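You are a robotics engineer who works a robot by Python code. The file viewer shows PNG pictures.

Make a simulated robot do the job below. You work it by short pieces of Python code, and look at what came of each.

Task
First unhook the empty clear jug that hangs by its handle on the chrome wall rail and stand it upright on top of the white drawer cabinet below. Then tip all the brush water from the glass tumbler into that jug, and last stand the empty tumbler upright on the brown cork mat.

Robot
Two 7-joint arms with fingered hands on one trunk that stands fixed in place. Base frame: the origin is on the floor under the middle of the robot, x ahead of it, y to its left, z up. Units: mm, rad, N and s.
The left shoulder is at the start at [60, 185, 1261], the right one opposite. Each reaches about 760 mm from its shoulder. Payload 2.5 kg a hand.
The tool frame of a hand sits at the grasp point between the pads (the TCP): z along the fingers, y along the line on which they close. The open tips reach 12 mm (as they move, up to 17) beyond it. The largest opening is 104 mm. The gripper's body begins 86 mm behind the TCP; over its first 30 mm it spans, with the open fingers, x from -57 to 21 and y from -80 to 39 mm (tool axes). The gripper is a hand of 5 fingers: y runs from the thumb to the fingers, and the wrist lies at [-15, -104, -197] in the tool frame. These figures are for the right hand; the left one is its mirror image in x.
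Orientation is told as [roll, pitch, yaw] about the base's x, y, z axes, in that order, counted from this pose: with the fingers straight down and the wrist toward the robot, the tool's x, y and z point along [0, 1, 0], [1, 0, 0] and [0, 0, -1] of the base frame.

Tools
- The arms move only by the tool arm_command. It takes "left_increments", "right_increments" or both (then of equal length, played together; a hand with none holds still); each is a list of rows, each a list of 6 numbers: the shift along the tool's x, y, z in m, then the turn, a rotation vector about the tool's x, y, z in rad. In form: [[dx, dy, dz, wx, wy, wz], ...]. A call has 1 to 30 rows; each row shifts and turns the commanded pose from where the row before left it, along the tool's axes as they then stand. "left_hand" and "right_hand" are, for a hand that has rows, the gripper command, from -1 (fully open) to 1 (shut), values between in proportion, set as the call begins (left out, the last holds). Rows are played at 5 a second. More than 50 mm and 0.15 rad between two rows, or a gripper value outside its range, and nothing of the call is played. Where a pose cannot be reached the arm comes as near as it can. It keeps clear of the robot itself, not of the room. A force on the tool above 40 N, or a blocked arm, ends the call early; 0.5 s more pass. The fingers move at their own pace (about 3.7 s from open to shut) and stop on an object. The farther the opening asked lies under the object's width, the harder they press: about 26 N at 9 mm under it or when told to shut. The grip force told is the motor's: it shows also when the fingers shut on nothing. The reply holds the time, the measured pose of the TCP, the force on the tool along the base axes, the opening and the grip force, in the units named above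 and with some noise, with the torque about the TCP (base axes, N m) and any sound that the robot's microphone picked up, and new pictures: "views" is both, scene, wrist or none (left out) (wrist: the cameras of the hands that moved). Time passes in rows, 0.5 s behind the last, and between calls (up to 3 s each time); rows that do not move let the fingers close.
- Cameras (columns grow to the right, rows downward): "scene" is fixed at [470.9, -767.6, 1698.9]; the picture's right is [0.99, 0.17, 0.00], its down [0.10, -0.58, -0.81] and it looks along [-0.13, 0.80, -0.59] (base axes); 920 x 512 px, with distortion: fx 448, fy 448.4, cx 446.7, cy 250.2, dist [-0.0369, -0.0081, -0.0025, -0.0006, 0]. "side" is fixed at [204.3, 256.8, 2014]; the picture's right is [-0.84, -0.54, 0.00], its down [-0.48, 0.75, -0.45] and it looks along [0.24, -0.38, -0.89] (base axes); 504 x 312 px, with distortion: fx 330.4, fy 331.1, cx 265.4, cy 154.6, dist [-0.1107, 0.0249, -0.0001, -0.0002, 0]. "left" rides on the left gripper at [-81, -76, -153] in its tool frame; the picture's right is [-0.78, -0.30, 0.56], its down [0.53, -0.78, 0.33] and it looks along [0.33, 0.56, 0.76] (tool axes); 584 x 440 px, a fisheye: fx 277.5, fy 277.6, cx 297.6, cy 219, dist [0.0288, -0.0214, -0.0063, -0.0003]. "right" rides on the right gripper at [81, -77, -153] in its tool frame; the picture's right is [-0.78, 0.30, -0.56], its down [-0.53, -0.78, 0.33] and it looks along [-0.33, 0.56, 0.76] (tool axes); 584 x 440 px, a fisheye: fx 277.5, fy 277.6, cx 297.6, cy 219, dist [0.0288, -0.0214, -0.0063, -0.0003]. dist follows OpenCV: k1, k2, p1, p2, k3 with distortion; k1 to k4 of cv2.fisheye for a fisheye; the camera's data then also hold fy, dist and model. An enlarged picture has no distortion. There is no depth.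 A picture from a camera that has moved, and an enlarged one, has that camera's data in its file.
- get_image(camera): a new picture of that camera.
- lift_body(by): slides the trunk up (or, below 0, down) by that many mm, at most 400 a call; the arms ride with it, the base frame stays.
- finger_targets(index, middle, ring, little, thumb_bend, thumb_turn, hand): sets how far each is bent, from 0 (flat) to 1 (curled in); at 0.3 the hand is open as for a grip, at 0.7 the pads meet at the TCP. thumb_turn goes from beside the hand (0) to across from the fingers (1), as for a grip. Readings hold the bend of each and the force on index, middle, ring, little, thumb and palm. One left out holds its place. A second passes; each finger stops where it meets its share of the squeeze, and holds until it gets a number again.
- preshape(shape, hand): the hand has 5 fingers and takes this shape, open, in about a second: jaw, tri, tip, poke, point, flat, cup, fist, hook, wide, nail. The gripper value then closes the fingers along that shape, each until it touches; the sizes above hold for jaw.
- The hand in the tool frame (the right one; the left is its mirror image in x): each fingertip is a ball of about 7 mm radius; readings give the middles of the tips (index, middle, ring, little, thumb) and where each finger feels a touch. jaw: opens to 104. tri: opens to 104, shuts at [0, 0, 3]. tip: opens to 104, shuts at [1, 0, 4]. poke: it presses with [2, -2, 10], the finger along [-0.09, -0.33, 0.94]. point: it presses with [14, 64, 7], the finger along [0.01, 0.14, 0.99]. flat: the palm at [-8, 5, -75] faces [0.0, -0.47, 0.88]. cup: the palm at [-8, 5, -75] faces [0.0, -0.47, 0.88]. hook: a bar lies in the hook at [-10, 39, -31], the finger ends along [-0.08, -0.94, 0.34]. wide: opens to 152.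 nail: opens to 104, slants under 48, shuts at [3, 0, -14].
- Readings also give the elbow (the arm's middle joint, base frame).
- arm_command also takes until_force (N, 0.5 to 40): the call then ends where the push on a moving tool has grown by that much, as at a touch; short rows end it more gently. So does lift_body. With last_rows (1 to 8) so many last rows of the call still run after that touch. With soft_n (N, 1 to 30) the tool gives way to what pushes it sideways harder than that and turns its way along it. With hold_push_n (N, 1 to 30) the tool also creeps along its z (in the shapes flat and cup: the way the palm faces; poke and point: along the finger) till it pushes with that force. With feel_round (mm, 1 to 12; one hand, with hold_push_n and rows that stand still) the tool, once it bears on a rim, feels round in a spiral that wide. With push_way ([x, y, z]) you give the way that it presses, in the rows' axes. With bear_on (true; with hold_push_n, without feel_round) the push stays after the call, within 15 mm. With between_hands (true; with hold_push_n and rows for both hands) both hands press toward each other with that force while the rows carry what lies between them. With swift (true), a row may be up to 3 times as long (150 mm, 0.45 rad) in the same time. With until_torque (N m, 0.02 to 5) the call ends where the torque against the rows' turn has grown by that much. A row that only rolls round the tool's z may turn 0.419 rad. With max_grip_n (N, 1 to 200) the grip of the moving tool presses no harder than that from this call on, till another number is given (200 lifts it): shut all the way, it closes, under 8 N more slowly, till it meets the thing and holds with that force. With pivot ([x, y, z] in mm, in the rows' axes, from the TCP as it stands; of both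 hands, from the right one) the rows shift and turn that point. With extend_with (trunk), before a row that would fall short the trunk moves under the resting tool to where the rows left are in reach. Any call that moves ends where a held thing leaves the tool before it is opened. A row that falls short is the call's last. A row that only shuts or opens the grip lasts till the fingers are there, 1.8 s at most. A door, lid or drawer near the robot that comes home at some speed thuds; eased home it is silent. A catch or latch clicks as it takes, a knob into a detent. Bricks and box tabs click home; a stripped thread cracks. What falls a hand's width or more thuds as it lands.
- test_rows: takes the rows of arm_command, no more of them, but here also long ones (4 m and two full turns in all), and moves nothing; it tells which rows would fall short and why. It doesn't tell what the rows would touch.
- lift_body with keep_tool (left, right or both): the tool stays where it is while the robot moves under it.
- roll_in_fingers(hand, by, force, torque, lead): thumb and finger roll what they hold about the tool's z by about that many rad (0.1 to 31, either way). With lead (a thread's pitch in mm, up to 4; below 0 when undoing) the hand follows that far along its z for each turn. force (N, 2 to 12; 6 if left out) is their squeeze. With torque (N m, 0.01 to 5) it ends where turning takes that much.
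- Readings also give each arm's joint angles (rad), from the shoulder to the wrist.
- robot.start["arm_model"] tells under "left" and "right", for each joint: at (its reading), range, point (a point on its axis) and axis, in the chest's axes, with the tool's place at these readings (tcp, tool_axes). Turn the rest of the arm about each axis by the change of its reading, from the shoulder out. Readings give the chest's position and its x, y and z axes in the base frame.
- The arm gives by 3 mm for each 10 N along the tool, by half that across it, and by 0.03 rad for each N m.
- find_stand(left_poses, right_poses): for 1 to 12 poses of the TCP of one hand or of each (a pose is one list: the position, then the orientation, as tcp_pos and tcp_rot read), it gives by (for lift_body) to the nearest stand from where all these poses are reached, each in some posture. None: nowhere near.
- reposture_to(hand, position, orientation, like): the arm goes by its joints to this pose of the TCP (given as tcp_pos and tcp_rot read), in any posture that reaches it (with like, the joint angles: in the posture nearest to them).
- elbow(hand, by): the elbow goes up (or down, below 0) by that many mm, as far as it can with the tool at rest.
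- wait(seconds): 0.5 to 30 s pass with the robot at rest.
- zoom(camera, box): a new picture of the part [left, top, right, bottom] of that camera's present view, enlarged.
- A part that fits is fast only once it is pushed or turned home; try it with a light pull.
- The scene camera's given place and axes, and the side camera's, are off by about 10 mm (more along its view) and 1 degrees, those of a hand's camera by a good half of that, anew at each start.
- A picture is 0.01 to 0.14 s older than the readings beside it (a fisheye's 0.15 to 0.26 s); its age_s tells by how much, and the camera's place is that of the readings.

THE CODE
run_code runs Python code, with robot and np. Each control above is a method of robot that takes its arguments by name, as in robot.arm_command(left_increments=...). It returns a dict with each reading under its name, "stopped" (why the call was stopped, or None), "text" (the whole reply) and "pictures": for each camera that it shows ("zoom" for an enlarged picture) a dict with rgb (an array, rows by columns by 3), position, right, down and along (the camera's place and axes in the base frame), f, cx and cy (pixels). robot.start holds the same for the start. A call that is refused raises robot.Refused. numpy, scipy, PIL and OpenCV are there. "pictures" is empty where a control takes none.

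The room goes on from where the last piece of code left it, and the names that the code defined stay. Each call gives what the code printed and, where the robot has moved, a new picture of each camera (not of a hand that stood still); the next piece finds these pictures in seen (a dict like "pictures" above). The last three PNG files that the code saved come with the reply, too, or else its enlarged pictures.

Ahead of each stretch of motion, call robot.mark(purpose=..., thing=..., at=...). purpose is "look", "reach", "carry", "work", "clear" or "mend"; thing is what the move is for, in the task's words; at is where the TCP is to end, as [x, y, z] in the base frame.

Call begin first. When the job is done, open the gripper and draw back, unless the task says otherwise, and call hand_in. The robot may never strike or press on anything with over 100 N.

Request:
begin()

```text
The code runs in /workdir/runs/start0.
time_s: 0.0
left_tcp_pos: [430.8, 214.4, 1476.6]
left_tcp_rot: [-0.002, 0.0, -0.001]
left_contact_force: [0.6, 0.0, 0.0]
left_moment: [0.03, 0.01, 0.02]
left_width: 103.5
left_finger_force: 0.0
left_shape: jaw
left_bend: [0.3, 0.3, 0.3, 0.3, 0.3, 0.97]
left_finger forces: [0.0, 0.1, 0.0, 0.0, 0.0, 0.0]
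left_fingertips: [[-4.8, 57.4, 3.5], [11.0, 58.9, 3.3], [28.0, 60.7, 0.7], [42.7, 56.7, -18.6], [-0.3, -58.9, 2.0]]
left_joint angles: [2.449, 0.518, -1.286, 0.904, 1.484, -2.011, 0.396]
left_elbow: [214.4, 301.0, 1452.4]
right_tcp_pos: [482.3, -222.1, 1477.5]
right_tcp_rot: [-0.001, 0.0, -0.001]
right_contact_force: [-0.3, 0.0, 0.4]
right_moment: [-0.02, 0.04, 0.02]
right_width: 103.6
right_finger_force: 0.1
right_shape: jaw
right_bend: [0.3, 0.3, 0.3, 0.3, 0.3, 0.97]
right_finger forces: [0.1, 0.0, 0.0, 0.0, 0.0, 0.0]
right_fingertips: [[6.2, 58.0, 3.0], [-11.3, 59.4, 3.9], [-28.3, 59.4, -0.8], [-42.7, 57.5, -18.9], [0.7, -58.7, 2.4]]
right_joint angles: [2.41, 0.325, -1.244, 0.485, -1.834, 1.911, -2.997]
right_elbow: [231.2, -253.1, 1458.4]
trunk travel left (down, up): [-656.0, 284.0]
chest position: [-1.2, -0.8, 1261.0]
chest axes: [[1.0, -0.0002, 0.0], [0.0002, 1.0, 0.0], [0.0, 0.0, 1.0]]
at 0 s; pictures: scene, right, left, side
```

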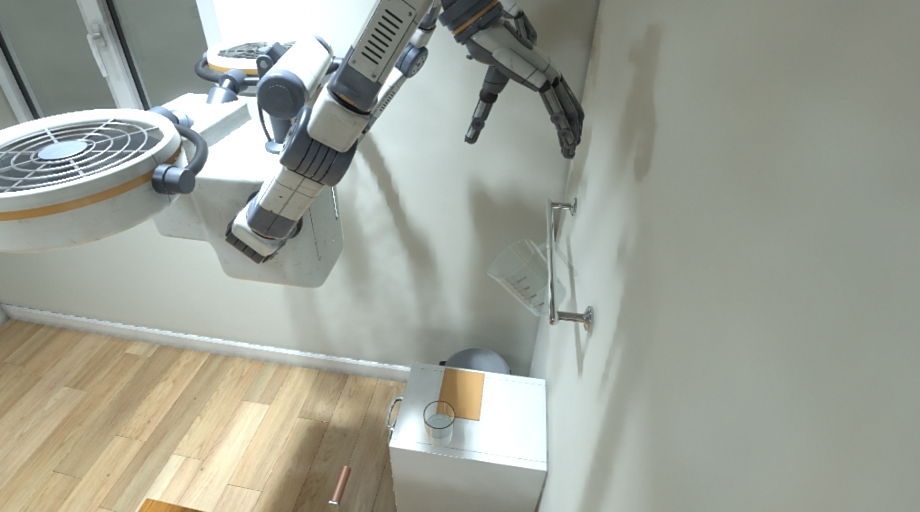

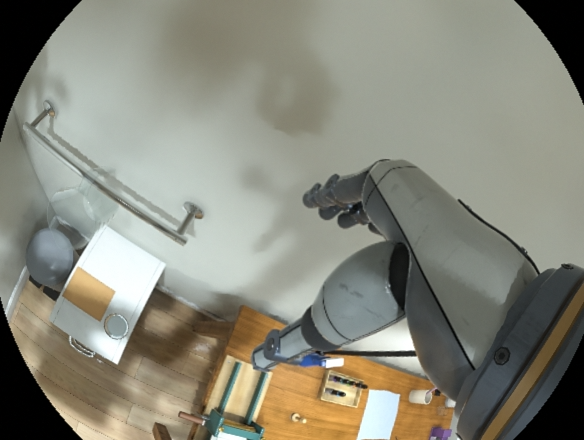

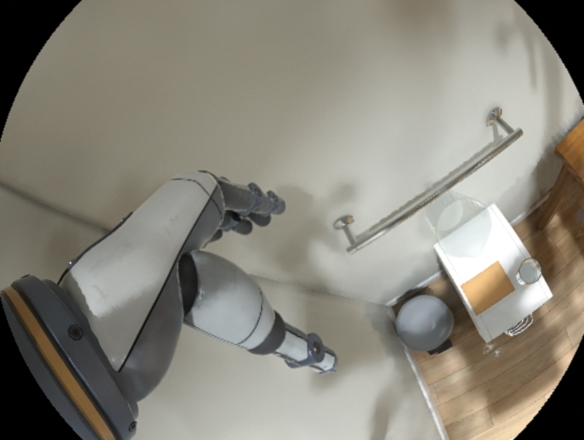

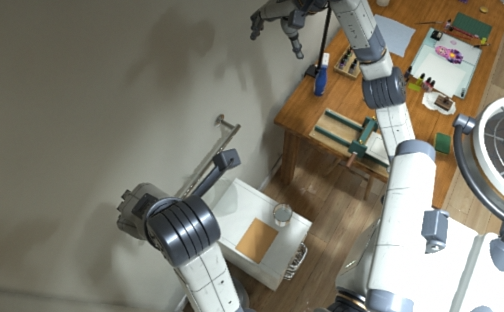

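```python
import json
from PIL import Image
print(robot.start.keys())
print(json.dumps(robot.start["arm_model"], default=lambda o: np.asarray(o).tolist()))
for k,v in robot.start["pictures"].items():
    print(k, {a:(b if a!='rgb' else b.shape) for a,b in v.items()})
Z={}
Z['s_jug']=robot.zoom(camera="scene", box=[470,185,620,345])["pictures"]["zoom"]
Z['s_cab']=robot.zoom(camera="scene", box=[375,340,565,490])["pictures"]["zoom"]
Z['l_jug']=robot.zoom(camera="left", box=[400,160,520,280])["pictures"]["zoom"]
for k,v in Z.items():
    print(k, {a:(b if a!='rgb' else b.shape) for a,b in v.items()})
```

```text
dict_keys(['stopped', 'text', 'time_s', 'left_tcp_pos', 'left_tcp_rot', 'left_contact_force', 'left_moment', 'left_width', 'left_finger_force', 'left_shape', 'left_bend', 'left_finger forces', 'left_fingertips', 'left_joint angles', 'left_elbow', 'right_tcp_pos', 'right_tcp_rot', 'right_contact_force', 'right_moment', 'right_width', 'right_finger_force', 'right_shape', 'right_bend', 'right_finger forces', 'right_fingertips', 'right_joint angles', 'right_elbow', 'trunk travel left (down, up)', 'chest position', 'chest axes', 'pictures', 'arm_model'])
{"left": {"at": [2.44922, 0.51819, -1.28561, 0.90356, 1.48353, -2.0101, 0.39689], "range": [[-1.15192, 2.96706], [-0.40143, 2.56563], [-2.56563, 2.56563], [0.03491, 2.51327], [-2.86234, 2.86234], [-2.00713, 2.00713], [-3.00197, 3.00197]], "point": [[60.0, 126.2, 0.0], [60.0, 185.0, 0.0], [104.9, 225.1, 54.2], [211.4, 302.1, 191.5], [253.3, 291.2, 265.3], [326.0, 229.6, 414.2], [359.1, 229.6, 370.3]], "axis": [[0.0, -1.0, 0.0], [-0.7698, 0.0, 0.6383], [-0.5545, -0.4954, -0.6687], [0.8276, -0.2444, -0.5053], [-0.4114, 0.3483, -0.8423], [-0.3082, -0.9228, -0.2311], [-0.6014, 0.0008, 0.7989]], "slides": [false, false, false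, false, false, false, false], "tcp": [430.4, 214.4, 216.9], "tool_axes": [[-0.0006, 1.0, -0.0015], [1.0, 0.0006, -0.0005], [-0.0005, -0.0015, -1.0]]}, "right": {"at": [2.4103, 0.32533, -1.24459, 0.48485, -1.83382, 1.91201, -2.99708], "range": [[-1.15192, 2.96706], [-0.40143, 2.56563], [-2.56563, 2.56563], [0.03491, 2.51327], [-2.86234, 2.86234], [-2.00713, 2.00713], [-3.00197, 3.00197]], "point": [[60.0, -126.2, 0.0], [60.0, -185.0, 0.0], [111.2, -210.9, 57.1], [230.1, -253.4, 199.2], [281.8, -261.0, 266.9], [377.8, -237.0, 413.5], [411.0, -237.0, 369.6]], "axis": [[0.0, -1.0, 0.0], [0.7443, 0.0, -0.6679], [0.6328, -0.3197, 0.7052], [-0.7734, -0.3037, 0.5564], [0.543, 0.1355, 0.8287], [-0.1148, 0.9896, -0.0866], [0.6022, 0.0, -0.7983]], "slides": [false, false, false, false, false, false, false], "tcp": [482.4, -222.0, 216.3], "tool_axes": [[0.0002, 1.0, 0.0001], [1.0, -0.0002, 0.0005], [0.0005, 0.0001, -1.0]]}}
scene {'position': array([ 470.9, -767.6, 1698.9]), 'right': array([0.9862, 0.1653, 0.    ]), 'down': array([ 0.0975, -0.5817, -0.8075]), 'along': array([-0.1335,  0.7964, -0.5899]), 'f': 448.0, 'cx': 446.7, 'cy': 250.2, 'fy': 448.4, 'dist': array([-0.0369, -0.0081, -0.0025, -0.0006,  0.    ]), 'model': 'radial', 'age_s': 0.043, 'rgb': (512, 920, 3)}
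right {'position': array([ 406.8, -140.3, 1630.6]), 'right': array([ 0.2948, -0.7765,  0.5569]), 'down': array([-0.7768, -0.5341, -0.3336]), 'along': array([ 0.5565, -0.3343, -0.7606]), 'f': 277.5, 'cx': 297.6, 'cy': 219.0, 'fy': 277.6, 'dist': array([ 0.0288, -0.0214, -0.0063, -0.0003]), 'model': 'fisheye', 'age_s': 0.192, 'rgb': (440, 584, 3)}
left {'position': array([ 354. ,  133.3, 1630.9]), 'right': array([-0.2951, -0.7778, -0.5549]), 'down': array([-0.7778,  0.5329, -0.3331]), 'along': array([ 0.5548,  0.3333, -0.7623]), 'f': 277.5, 'cx': 297.6, 'cy': 219.0, 'fy': 277.6, 'dist': array([ 0.0288, -0.0214, -0.0063, -0.0003]), 'model': 'fisheye', 'age_s': 0.165, 'rgb': (440, 584, 3)}
side {'position': array([ 204.3,  256.8, 2014. ]), 'right': array([-0.8445, -0.5356,  0.    ]), 'down': array([-0.4784,  0.7544, -0.4494]), 'along': array([ 0.2407, -0.3795, -0.8933]), 'f': 330.4, 'cx': 265.4, 'cy': 154.6, 'fy': 331.1, 'dist': array([-1.107e-01,  2.490e-02, -1.000e-04, -2.000e-04,  0.000e+00]), 'model': 'radial', 'age_s': 0.023, 'rgb': (312, 504, 3)}
s_jug {'position': array([ 470.9, -767.6, 1698.9]), 'right': array([0.9862, 0.1653, 0.    ]), 'down': array([ 0.0975, -0.5817, -0.8075]), 'along': array([-0.1335,  0.7964, -0.5899]), 'f': 1420.8, 'cx': 145.5, 'cy': 207.2, 'age_s': 0.043, 'rgb': (511, 920, 3)}
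s_cab {'position': array([ 470.9, -767.6, 1698.9]), 'right': array([0.9862, 0.1653, 0.    ]), 'down': array([ 0.0975, -0.5817, -0.8075]), 'along': array([-0.1335,  0.7964, -0.5899]), 'f': 1483.4, 'cx': 380.8, 'cy': -298.1, 'age_s': 0.043, 'rgb': (511, 920, 3)}
l_jug {'position': array([ 354. ,  133.3, 1630.9]), 'right': array([-0.2951, -0.7778, -0.5549]), 'down': array([-0.7778,  0.5329, -0.3331]), 'along': array([ 0.5548,  0.3333, -0.7623]), 'f': 887.7, 'cx': -342.1, 'cy': 287.5, 'age_s': 0.165, 'rgb': (584, 584, 3)}
at 0 s; pictures: 002_zoom.png, 003_zoom.png, 004_zoom.png
```

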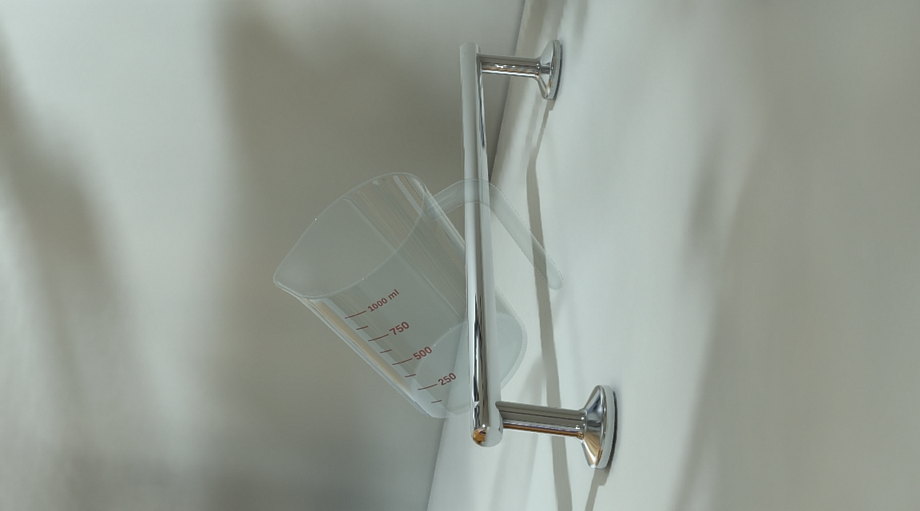

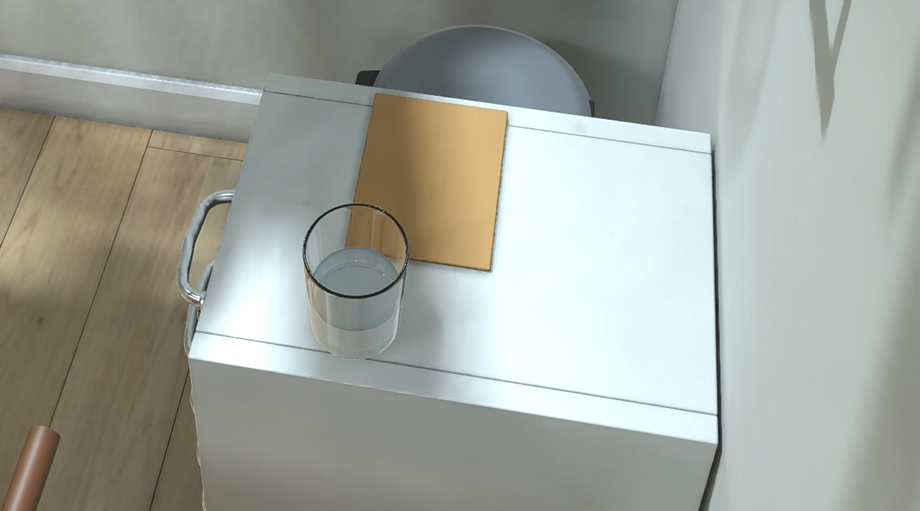

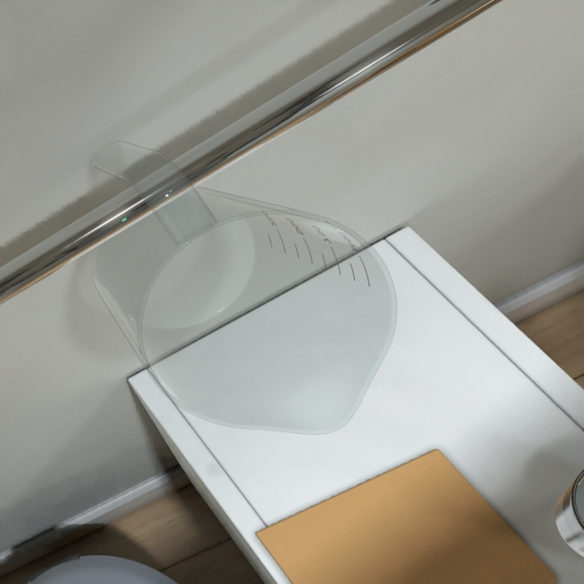

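```python
def zm(name,cam,box):
    v=robot.zoom(camera=cam, box=box)["pictures"]["zoom"]; Z[name]=v
    print(name, {a:(b if a!='rgb' else b.shape) for a,b in v.items()})
    return v
zm('r_jug','right',[20,160,140,280])
zm('r_cab','right',[40,215,190,365])
zm('l_cab','left',[420,195,570,345])
```

```text
r_jug {'position': array([ 406.8, -140.3, 1630.6]), 'right': array([ 0.2948, -0.7765,  0.5569]), 'down': array([-0.7768, -0.5341, -0.3336]), 'along': array([ 0.5565, -0.3343, -0.7606]), 'f': 598.2, 'cx': 962.2, 'cy': 288.0, 'age_s': 0.192, 'rgb': (584, 584, 3)}
r_cab {'position': array([ 406.8, -140.3, 1630.6]), 'right': array([ 0.2948, -0.7765,  0.5569]), 'down': array([-0.7768, -0.5341, -0.3336]), 'along': array([ 0.5565, -0.3343, -0.7606]), 'f': 489.7, 'cx': 783.0, 'cy': 75.0, 'age_s': 0.192, 'rgb': (584, 584, 3)}
l_cab {'position': array([ 354. ,  133.3, 1630.9]), 'right': array([-0.2951, -0.7778, -0.5549]), 'down': array([-0.7778,  0.5329, -0.3331]), 'along': array([ 0.5548,  0.3333, -0.7623]), 'f': 461.4, 'cx': -217.4, 'cy': 137.0, 'age_s': 0.165, 'rgb': (584, 584, 3)}
at 0 s; pictures: 005_zoom.png, 006_zoom.png, 007_zoom.png
```

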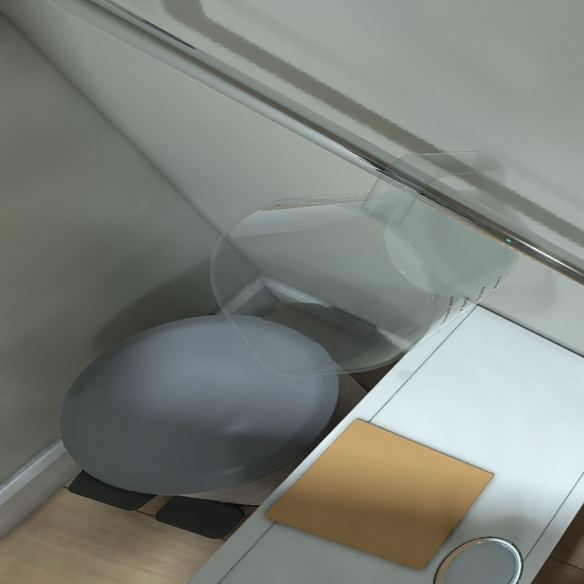

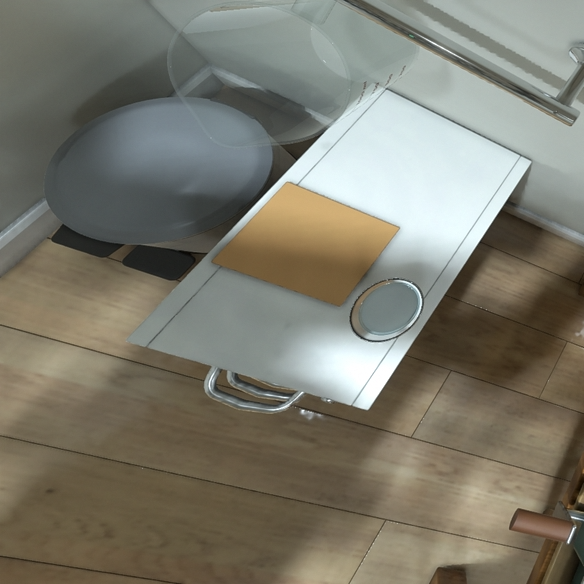

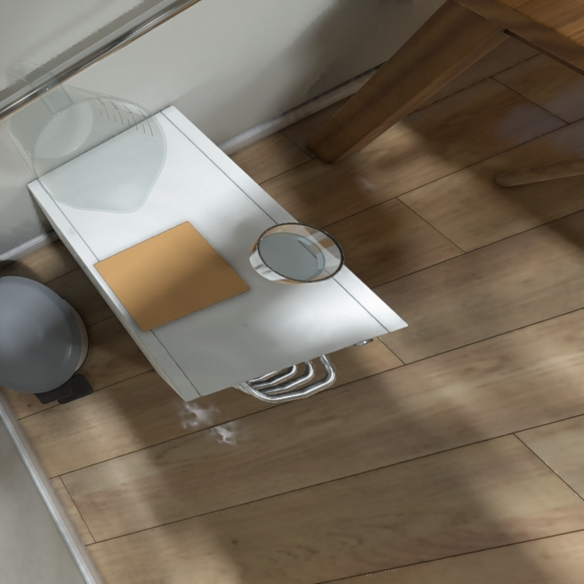

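```python
zm('r_rail','right',[10,70,220,280])
zm('l_rail','left',[320,80,530,290])
zm('d_cab','side',[160,100,330,300])
```

```text
r_rail {'position': array([ 406.8, -140.3, 1630.6]), 'right': array([ 0.2948, -0.7765,  0.5569]), 'down': array([-0.7768, -0.5341, -0.3336]), 'along': array([ 0.5565, -0.3343, -0.7606]), 'f': 231.9, 'cx': 497.1, 'cy': 497.1, 'age_s': 0.192, 'rgb': (584, 584, 3)}
l_rail {'position': array([ 354. ,  133.3, 1630.9]), 'right': array([-0.2951, -0.7778, -0.5549]), 'down': array([-0.7778,  0.5329, -0.3331]), 'along': array([ 0.5548,  0.3333, -0.7623]), 'f': 494.9, 'cx': -40.5, 'cy': 392.7, 'age_s': 0.165, 'rgb': (584, 584, 3)}
d_cab {'position': array([ 204.3,  256.8, 2014. ]), 'right': array([-0.8445, -0.5356,  0.    ]), 'down': array([-0.4784,  0.7544, -0.4494]), 'along': array([ 0.2407, -0.3795, -0.8933]), 'f': 503.4, 'cx': 284.4, 'cy': 84.1, 'age_s': 0.023, 'rgb': (313, 504, 3)}
at 0 s; pictures: 008_zoom.png, 009_zoom.png, 010_zoom.png
```

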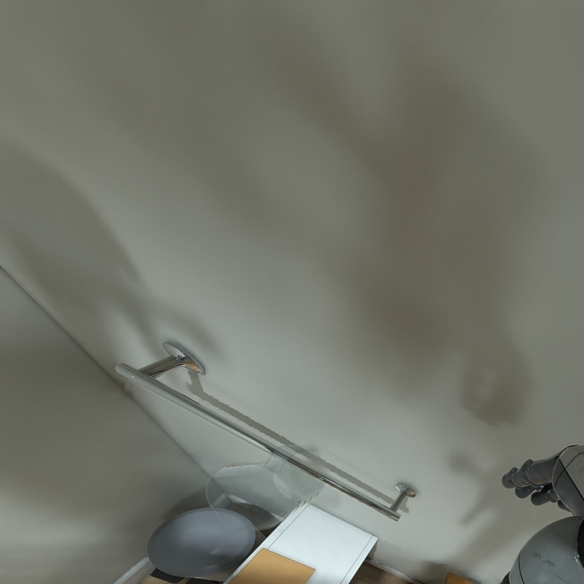

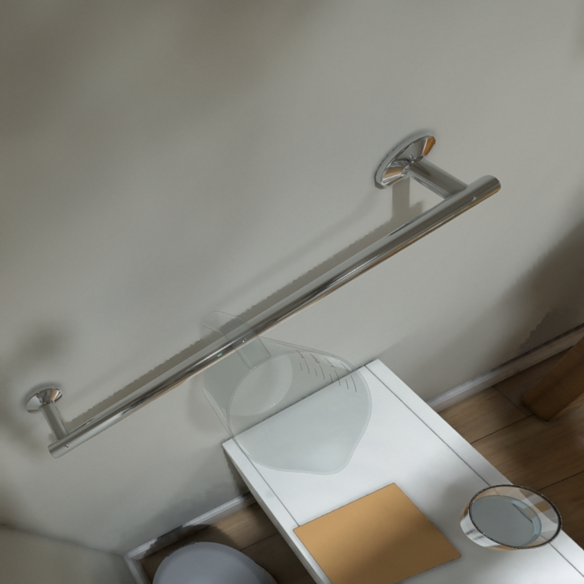

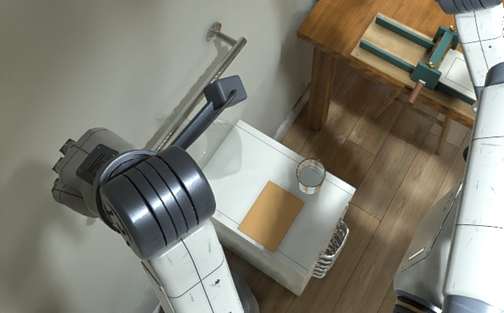

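```python
from scipy.optimize import least_squares
from scipy.spatial.transform import Rotation as Rot
import cv2
np.set_printoptions(precision=3,suppress=True,linewidth=150)
def camR(v): 
    R=np.array([v['right'],v['down'],v['along']],float); u,s,vt=np.linalg.svd(R); return u@vt
corr={k:np.zeros(6) for k in 'srld'}
def proj(name,P,c=None):
    v=Z[name]; c=corr[name[0]] if c is None else c
    R0=camR(v)
    q=(np.atleast_2d(P)-np.array(v['position']))@R0.T - c[:3]
    q=q@Rot.from_rotvec(c[3:]).as_matrix().T
    m=v.get('model')
    if m=='fisheye':
        r=np.hypot(q[:,0],q[:,1]); th=np.arctan2(r,q[:,2]); k=v['dist']
        td=th*(1+k[0]*th**2+k[1]*th**4+k[2]*th**6+k[3]*th**8)
        return np.c_[v['f']*td*q[:,0]/r+v['cx'], v['fy']*td*q[:,1]/r+v['cy']]
    x=q[:,0]/q[:,2]; y=q[:,1]/q[:,2]
    if m=='radial':
        k=v['dist']; r2=x*x+y*y; s=1+k[0]*r2+k[1]*r2**2+k[4]*r2**3
        x,y=x*s+2*k[2]*x*y+k[3]*(r2+2*x*x), y*s+k[2]*(r2+2*y*y)+2*k[3]*x*y
    return np.c_[v['f']*x+v['cx'], v.get('fy',v['f'])*y+v['cy']]
obs={
'cFL':{'s_cab':(270,73),'r_cab':(128,341),'l_cab':(187,401)},
'cFR':{'s_cab':(189,357),'r_cab':(368,409),'l_cab':(408,325),'d_cab':(356,189)},
'cBL':{'s_cab':(710,134),'r_cab':(385,89),'l_cab':(27,184),'l_jug':(127,378)},
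'cBR':{'s_cab':(718,444),'r_cab':(531,160),'l_cab':(171,105),'d_cab':(240,120),'l_jug':(409,227)},
'mFL':{'s_cab':(375,94),'r_cab':(212,262),'l_cab':(143,331),'d_cab':(274,252),'r_jug':(265,516)},
'mBL':{'s_cab':(508,111),'r_cab':(288,181),'l_cab':(94,264),'d_cab':(238,228),'l_jug':(256,532),'r_jug':(358,418)},
'mBR':{'s_cab':(491,270),'r_cab':(400,227),'l_cab':(189,221),'d_cab':(270,180),'l_jug':(438,449),'r_jug':(494,474)},
'mFR':{'r_cab':(342,305),'l_cab':(249,288),'d_cab':(304,203)},
'railR':{'s_jug':(487,432),'l_rail':(493,184),'r_rail':(397,517),'r_cab':(575,118),'d_cab':(244,40)},
'railL':{'s_jug':(470,48),'l_rail':(53,451),'r_rail':(119,368)},
'spout':{'s_jug':(274,281),'l_jug':(338,430),'r_jug':(272,373)},
'tumb':{'s_cab':(356,250),'r_cab':(387,310),'l_cab':(300,253),'d_cab':(311,172)},
}
keys=list(obs)
def ba(obs,init=None):
    keys=list(obs)
    def res(x):
        cs={k:x[i*6:i*6+6] for i,k in enumerate('srld')}
        out=[]
        for j,k in enumerate(keys):
            P=x[24+3*j:27+3*j]
            for n,uv in obs[k].items():
                out+=list((proj(n,P,cs[n[0]])[0]-uv)/(3 if k in('spout','railL','railR','tumb') else 1.0))
        for k in 'srld':
            s=1 if k in 'sd' else .55
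            out+=list(cs[k][:3]/(np.array([6,6,10])*s))+list(cs[k][3:]/(0.012*s))
        return np.array(out)
    x0=np.r_[np.zeros(24),np.tile([450,0,900],len(keys))]
    r=least_squares(res,x0,x_scale='jac')
    return {k:r.x[i*6:i*6+6] for i,k in enumerate('srld')},{k:r.x[24+3*j:27+3*j] for j,k in enumerate(keys)},r
corr,PT,r=ba(obs)
print(corr,r.cost)
cov=np.linalg.inv(r.jac.T@r.jac); sd=np.sqrt(np.diag(cov))
for j,k in enumerate(PT): print(k,PT[k],sd[24+3*j:27+3*j],{n:np.round(proj(n,PT[k])[0]-uv,1).tolist() for n,uv in obs[k].items()})
zm('s_jug2','scene',[480,232,580,322])
zm('s_tum','scene',[400,385,480,460])
zm('l_jug2','left',[415,180,500,265])
```

```text
{'s': array([ 3.63 , -4.415,  7.304, -0.   , -0.014,  0.012]), 'r': array([ 3.026,  2.049,  2.572, -0.003,  0.009,  0.006]), 'l': array([-0.549,  2.342,  4.029, -0.005, -0.007, -0.009]), 'd': array([-0.544, -1.298, -5.119, -0.009,  0.007,  0.003])} 81.13492745202417
cFL [247.935 105.455 630.564] [ 5.189  5.165 15.113] {'s_cab': [-1.0, -0.1], 'r_cab': [0.1, -1.2], 'l_cab': [0.2, 0.0]}
cFR [ 248.927 -169.513  627.687] [ 5.114  4.917 14.096] {'s_cab': [1.3, 0.2], 'r_cab': [-0.3, 1.1], 'l_cab': [0.3, 0.5], 'd_cab': [-0.1, -0.1]}
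cBL [643.913 106.15  629.313] [ 6.423  5.21  15.061] {'s_cab': [0.9, 2.2], 'r_cab': [-7.7, -5.1], 'l_cab': [1.0, -0.9], 'l_jug': [3.1, -1.8]}
cBR [ 645.177 -167.245  625.988] [ 6.28   4.968 14.282] {'s_cab': [0.1, -0.3], 'r_cab': [1.4, 2.7], 'l_cab': [1.2, 0.5], 'd_cab': [-0.2, -0.3], 'l_jug': [-1.5, -0.2]}
mFL [347.076  98.086 632.065] [ 4.971  5.055 14.936] {'s_cab': [0.4, -0.4], 'r_cab': [0.5, -0.3], 'l_cab': [0.3, 1.5], 'd_cab': [0.4, 0.7], 'r_jug': [0.3, 0.0]}
mBL [465.389  98.186 634.878] [ 5.195  5.009 14.843] {'s_cab': [-0.6, -0.7], 'r_cab': [1.1, 0.6], 'l_cab': [-0.7, 0.4], 'd_cab': [-0.4, -0.1], 'l_jug': [-0.4, 0.5], 'r_jug': [0.8, 0.2]}
mBR [466.426 -58.862 632.22 ] [ 5.141  4.62  14.266] {'s_cab': [-0.8, -0.6], 'r_cab': [0.7, 1.2], 'l_cab': [-1.3, -0.1], 'd_cab': [-0.5, 0.1], 'l_jug': [-0.7, -0.2], 'r_jug': [1.2, 1.1]}
mFR [350.339 -59.535 627.168] [ 4.979  4.694 15.648] {'r_cab': [0.0, -0.1], 'l_cab': [-0.3, 0.3], 'd_cab': [0.6, -0.6]}
railR [ 580.225 -164.88  1130.586] [4.28  3.715 6.653] {'s_jug': [0.5, 0.0], 'l_rail': [-0.4, -1.0], 'r_rail': [0.9, 0.9], 'r_cab': [-1.5, 0.9], 'd_cab': [0.4, 0.4]}
railL [ 576.933  271.574 1132.751] [5.045 6.057 8.796] {'s_jug': [-2.9, -1.2], 'l_rail': [-2.5, 1.2], 'r_rail': [4.2, -1.1]}
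spout [ 446.273   52.352 1047.974] [3.872 3.587 8.24 ] {'s_jug': [-0.7, -2.2], 'l_jug': [-0.7, 1.9], 'r_jug': [2.8, 0.3]}
tumb [ 366.781 -116.401  718.153] [ 4.857  4.815 13.122] {'s_cab': [-0.0, -0.1], 'r_cab': [0.4, 0.3], 'l_cab': [-0.3, -0.3], 'd_cab': [0.6, 0.7]}
s_jug2 {'position': array([ 470.9, -767.6, 1698.9]), 'right': array([0.986, 0.165, 0.   ]), 'down': array([ 0.098, -0.582, -0.807]), 'along': array([-0.134,  0.796, -0.59 ]), 'f': 2531.1, 'cx': -12.8, 'cy': 102.8, 'age_s': 0.043, 'rgb': (511, 920, 3)}
s_tum {'position': array([ 470.9, -767.6, 1698.9]), 'right': array([0.986, 0.165, 0.   ]), 'down': array([ 0.098, -0.582, -0.807]), 'along': array([-0.134,  0.796, -0.59 ]), 'f': 2979.2, 'cx': 504.5, 'cy': -900.7, 'age_s': 0.043, 'rgb': (511, 920, 3)}
l_jug2 {'position': array([ 354. ,  133.3, 1630.9]), 'right': array([-0.295, -0.778, -0.555]), 'down': array([-0.778,  0.533, -0.333]), 'along': array([ 0.555,  0.333, -0.762]), 'f': 1311.3, 'cx': -587.9, 'cy': 271.1, 'age_s': 0.165, 'rgb': (584, 584, 3)}
at 0 s; pictures: 011_zoom.png, 012_zoom.png, 013_zoom.png
```

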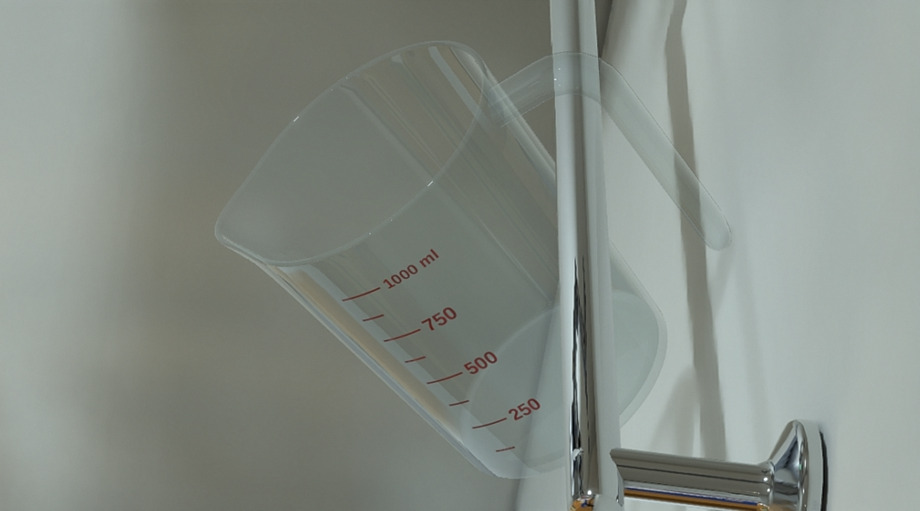

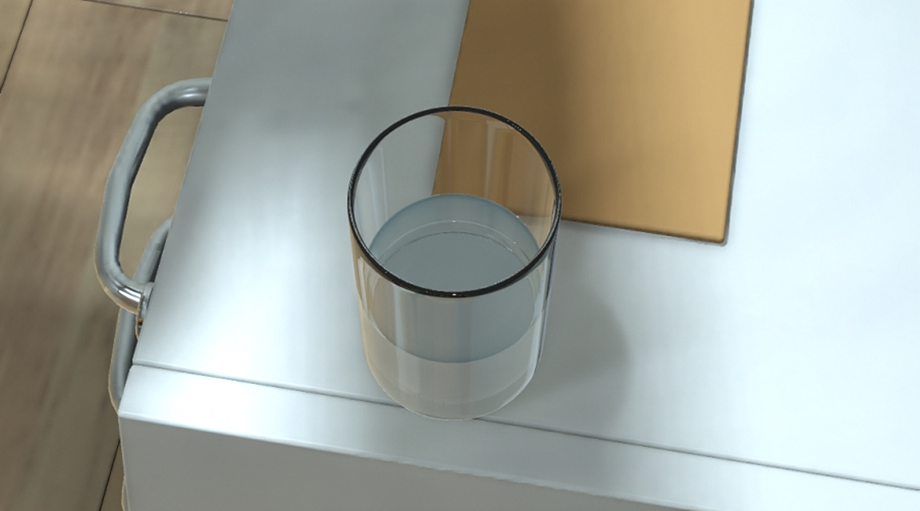

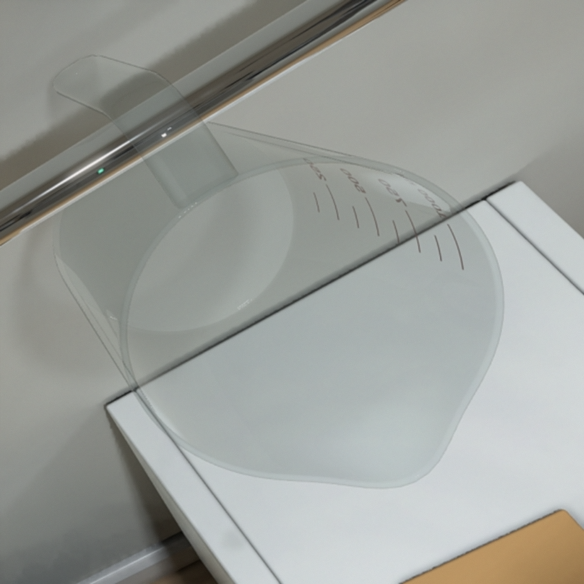

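```python
del obs['cBL']['r_cab']; obs['cBL']['r_jug']=(465,298)
del obs['cBL']['r_jug']
corr,PT,r=ba(obs)
print(r.cost)
for k in PT: print(k,PT[k])
def circ(C,a,R,n=360):
    a=a/np.linalg.norm(a); u=np.cross([0,1,0],a); u/=np.linalg.norm(u); w=np.cross(a,u)
    t=np.linspace(0,2*np.pi,n); return C+R*(np.outer(np.cos(t),u)+np.outer(np.sin(t),w))
def dpoly(pts,poly):
    pts=np.array(pts,float); A=poly[:-1]; B=poly[1:]; d=B-A
    t=np.clip(((pts[:,None]-A)*d).sum(2)/(d*d).sum(1),0,1)
    e=pts[:,None]-(A+t[...,None]*d); D=np.linalg.norm(e,axis=2); i=D.argmin(1); j=np.arange(len(pts))
    return D[j,i]*np.sign(d[i,0]*e[j,i,1]-d[i,1]*e[j,i,0])
rim={'s_jug2':[(440,41),(470,49),(488,80),(482,115),(458,158),(433,186),(380,228),(330,253),(400,49),(350,75),(296,118)],
'l_jug2':[(120,330),(134,270),(180,212),(240,172),(310,157),(380,168),(450,205),(490,255),(504,310),(495,360),(133,390),(180,445),(250,477)],
'r_jug':[(210,265),(225,228),(260,206),(310,199),(360,208),(405,240),(432,285),(428,330),(400,358),(222,312)]}
def ax(p): return np.array([np.sin(p[0])*np.cos(p[1]),np.sin(p[1]),np.cos(p[0])*np.cos(p[1])])
f=lambda x: np.concatenate([dpoly(p,proj(n,circ(x[:3],ax(x[3:5]),x[5]))) for n,p in rim.items()])
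rj=least_squares(f,[500,52,1090,-0.7,0,58],x_scale='jac'); print(rj.x,np.degrees(rj.x[3:5]),rj.fun)
JC=rj.x[:3]; JA=ax(rj.x[3:5]); JR=rj.x[5]
bot={'s_jug2':[(666,335),(657,385),(627,425),(560,468),(520,478)],'l_jug2':[(54,245),(60,215)],'r_jug':[(517,255),(510,275)]}
f=lambda x: np.concatenate([dpoly(p,proj(n,circ(JC-JA*x[0],JA,x[1]))) for n,p in bot.items()])
rb=least_squares(f,[140,48]); print(rb.x,rb.fun)
trim={'s_tum':[(455,106),(348,202),(562,202),(455,297),(380,134),(530,134),(378,268),(532,268)],
'r_cab':[(350,318),(424,300),(395,278),(378,342)],'l_cab':[(257,247),(344,259),(292,223),(308,283)]}
f=lambda x: np.concatenate([dpoly(p,proj(n,circ(x[:3],np.array([0,0,1.]),x[3]))) for n,p in trim.items()])
rt=least_squares(f,[366,-116,718,40]); print(rt.x,rt.fun)
def draw(name,polys,fn,scale=1,cols=None):
    im=Z[name]['rgb'].copy()
    if scale!=1: im=cv2.resize(im,None,fx=scale,fy=scale,interpolation=cv2.INTER_CUBIC)
    for i,P in enumerate(polys):
        uv=(proj(name,P)+.5)*scale-.5; c=(cols[i] if cols else (255,0,0))
        if len(uv)==1: cv2.circle(im,tuple(int(round(t)) for t in uv[0]),3,c,1)
        else: cv2.polylines(im,[np.round(uv*16).astype(np.int32)],False,c,1,cv2.LINE_AA,4)
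    Image.fromarray(im).save(fn)
pl=[circ(JC,JA,JR),circ(JC-JA*rb.x[0],JA,rb.x[1]),np.array([PT['railL'],PT['railR']])]
draw('s_jug2',pl,'a.png'); draw('l_jug2',pl,'b.png')
draw('s_tum',[circ(rt.x[:3],np.array([0,0,1.]),rt.x[3]),circ(np.r_[rt.x[:2],PT['cFR'][2]],np.array([0,0,1.]),rt.x[3]-3),circ(np.r_[rt.x[:2],PT['cFR'][2]+40],np.array([0,0,1.]),rt.x[3]-4)],'c.png')
```

```text
12.771590986794198
cFL [247.81  104.452 628.412]
cFR [ 248.745 -170.717  624.89 ]
cBL [644.37  110.78  625.798]
cBR [ 646.775 -167.243  623.777]
mFL [347.505  96.791 630.552]
mBL [465.958  97.515 632.472]
mBR [467.027 -59.548 629.923]
mFR [350.262 -60.617 623.522]
railR [ 580.593 -165.688 1130.08 ]
railL [ 576.796  270.222 1132.52 ]
spout [ 446.419   51.532 1047.037]
tumb [ 366.956 -117.38   716.066]
[ 500.142   52.741 1095.659   -0.7     -0.002   59.192] [-40.12   -0.121] [ 1.922 -0.396 -1.919 -1.363 -0.356 -0.562 -0.697 -0.356  1.9    0.286  0.048  0.742  1.512  0.652  3.765  2.368 -2.878 -4.442 -2.36   1.058  2.358
  0.271 -0.595  0.435 -2.344 -1.436 -2.309 -2.003  0.733 -0.615  1.734  4.431  3.386 -1.183]
[144.723  50.291] [ 1.503  2.479  1.304 -1.908 -2.856  0.284 -1.998  1.53   0.265]
[ 367.396 -117.215  716.383   39.749] [ 0.687  0.086 -0.27   0.16   0.043 -0.197  0.233 -0.004 -1.126  0.109 -0.415 -0.273  0.74  -0.577  0.184 -0.405]
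at 0 s; pictures: a.png, b.png, c.png
```

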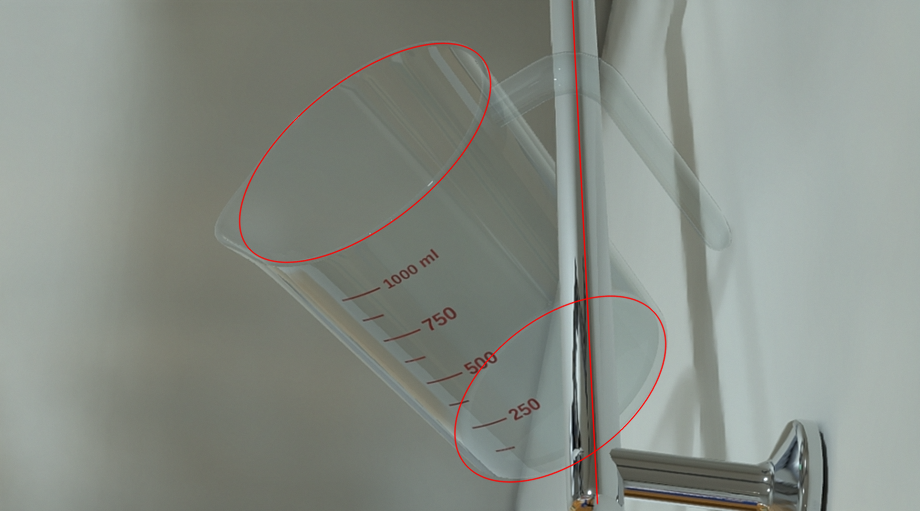

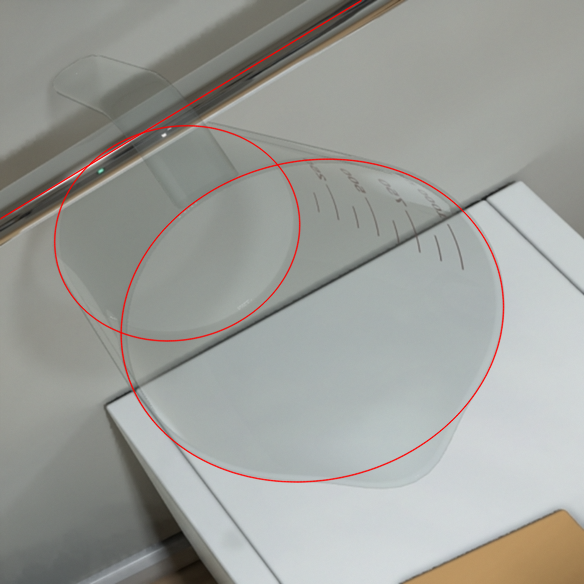

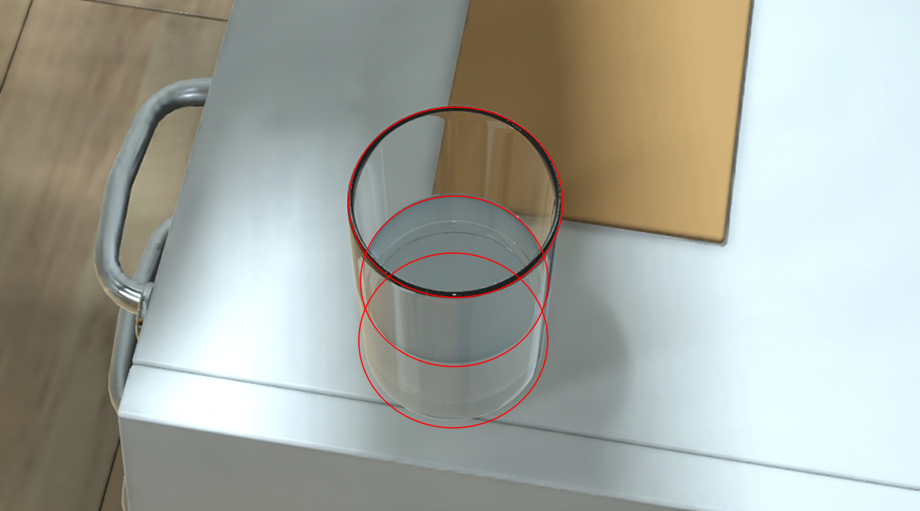

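```python
def ray(name,uv):
    v=Z[name]; c=corr[name[0]]; R0=camR(v)
    K=np.array([[v['f'],0,v['cx']],[0,v.get('fy',v['f']),v['cy']],[0,0,1.]])
    p=np.array([[uv]],float)
    if v.get('model')=='fisheye': xy=cv2.fisheye.undistortPoints(p,K,np.array(v['dist']))[0,0]
    elif v.get('model')=='radial': xy=cv2.undistortPoints(p,K,np.array(v['dist']))[0,0]
    else: xy=(np.array(uv)-K[:2,2])/v['f']
    d=np.r_[xy,1]@Rot.from_rotvec(c[3:]).as_matrix()@R0
    return np.array(v['position'])+c[:3]@R0, d/np.linalg.norm(d)
def onplane(name,uv,axis,val):
    o,d=ray(name,uv); return o+d*(val-o[axis])/d[axis]
def tri(ob):
    A=np.zeros((3,3));b=np.zeros(3)
    for n,uv in ob.items():
        o,d=ray(n,uv); M=np.eye(3)-np.outer(d,d); A+=M; b+=M@o
    P=np.linalg.solve(A,b); return P,{n:np.round(proj(n,P)[0]-uv,1).tolist() for n,uv in ob.items()}
for k,n in zip(['scene','right','left','side'],'srld'): Z[n+'0']=robot.start['pictures'][k]
JU=np.cross([0,1,0],JA); JU/=np.linalg.norm(JU); print(JU,JA)
for uv in [(503,125),(555,95),(600,100),(650,165),(712,248),(730,240),(690,180),(625,100)]:
    P=onplane('s_jug2',uv,1,42); print(uv,P,(P-JC)@JU,(P-JC)@JA)
for uv in [(497,84),(550,55),(600,58),(620,78),(728,220)]:
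    P=onplane('s_jug2',uv,1,64); print('far',uv,P,(P-JC)@JU,(P-JC)@JA)
P=(PT['railL']+PT['railR'])/2; print('rail',P,(P-JC)@JU,(P-JC)@JA)
print('tip',tri({'s_jug2':(724,242),'l_jug2':(66,66),'r_jug':(495,160)}))
print('wall flange',tri({'s_jug':(606,427),'l_rail':(405,158),'r_rail':(406,489)}))
print('vise handle end',tri({'s_cab':(44,433),'r_cab':(514,519)}), tri({'s0':(347,468),'d_cab':(412,101)}))
print('vise handle base',tri({'s0':(335,502),'d_cab':(423,83)}))
print('table corner',tri({'r0':(243,305),'d_cab':(297,34),'l0':(556,151)}))
print('table corner2',onplane('s0',(146,498),2,750))
zm('d_all','side',[250,60,504,312])
zm('s_rob','scene',[0,0,620,330])
```

```text
[ 0.765 -0.     0.644] [-0.644 -0.002  0.765]
(503, 125) [ 551.831   42.    1123.134] 57.230560514223555 -12.274535686964184
(555, 95) [ 569.031   42.    1139.749] 81.08991891483554 -10.652644329450187
(600, 100) [ 585.83    42.    1139.751] 93.9372555929727 -21.47623918452228
(650, 165) [ 609.134   42.    1112.166] 93.9823347870111 -57.587793771529014
(712, 248) [ 639.172   42.    1075.69 ] 93.44807109279887 -104.8362068110288
(730, 240) [ 645.12    42.    1080.635] 101.18340389818968 -104.88783117584853
(690, 180) [ 625.067   42.    1107.236] 102.98971602506289 -71.62419205830061
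(625, 100) [ 594.922   42.    1141.021] 101.7079489284609 -26.363701978343745
far (497, 84) [ 548.99   64.   1126.61] 57.29829748064822 -7.832885791549456
far (550, 55) [ 566.976   64.    1142.855] 81.51991096335873 -6.999544208955437
far (600, 58) [ 585.771   64.    1143.99 ] 96.62371378088761 -18.24346623201244
far (620, 78) [ 594.684   64.    1135.77 ] 98.14270074684495 -30.273205145231742
far (728, 220) [ 647.174   64.    1073.576] 98.204672046929 -111.65644161288388
rail [ 578.695   52.267 1131.3  ] 83.03532452546965 -23.362636273341483
tip (array([ 648.028,   52.516, 1071.022]), {'s_jug2': [7.0, 1.2], 'l_jug2': [7.8, 1.1], 'r_jug': [-3.8, -1.8]})
wall flange (array([ 647.126, -147.657, 1128.891]), {'s_jug': [-0.2, -0.3], 'l_rail': [0.3, 0.9], 'r_rail': [0.3, -0.2]})
vise handle end (array([ 230.486, -361.475,  864.878]), {'s_cab': [0.4, 0.1], 'r_cab': [-0.1, 0.3]}) (array([ 233.107, -366.22 ,  874.017]), {'s0': [-0.7, 0.0], 'd_cab': [-0.5, -0.1]})
vise handle base (array([ 232.182, -429.022,  871.053]), {'s0': [-0.8, 0.0], 'd_cab': [-0.5, -0.1]})
table corner (array([ 621.159, -452.984,  745.486]), {'r0': [-0.4, 0.5], 'd_cab': [0.9, 0.0], 'l0': [-0.9, -0.8]})
table corner2 [-186.2   -450.646  750.   ]
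d_all {'position': array([ 204.3,  256.8, 2014. ]), 'right': array([-0.845, -0.536,  0.   ]), 'down': array([-0.478,  0.754, -0.449]), 'along': array([ 0.241, -0.38 , -0.893]), 'f': 380.6, 'cx': 166.4, 'cy': 116.1, 'age_s': 0.023, 'rgb': (313, 504, 3)}
s_rob {'position': array([ 470.9, -767.6, 1698.9]), 'right': array([0.986, 0.165, 0.   ]), 'down': array([ 0.098, -0.582, -0.807]), 'along': array([-0.134,  0.796, -0.59 ]), 'f': 628.3, 'cx': 672.5, 'cy': 382.6, 'age_s': 0.043, 'rgb': (511, 920, 3)}
at 0 s; pictures: 014_zoom.png, 015_zoom.png
```

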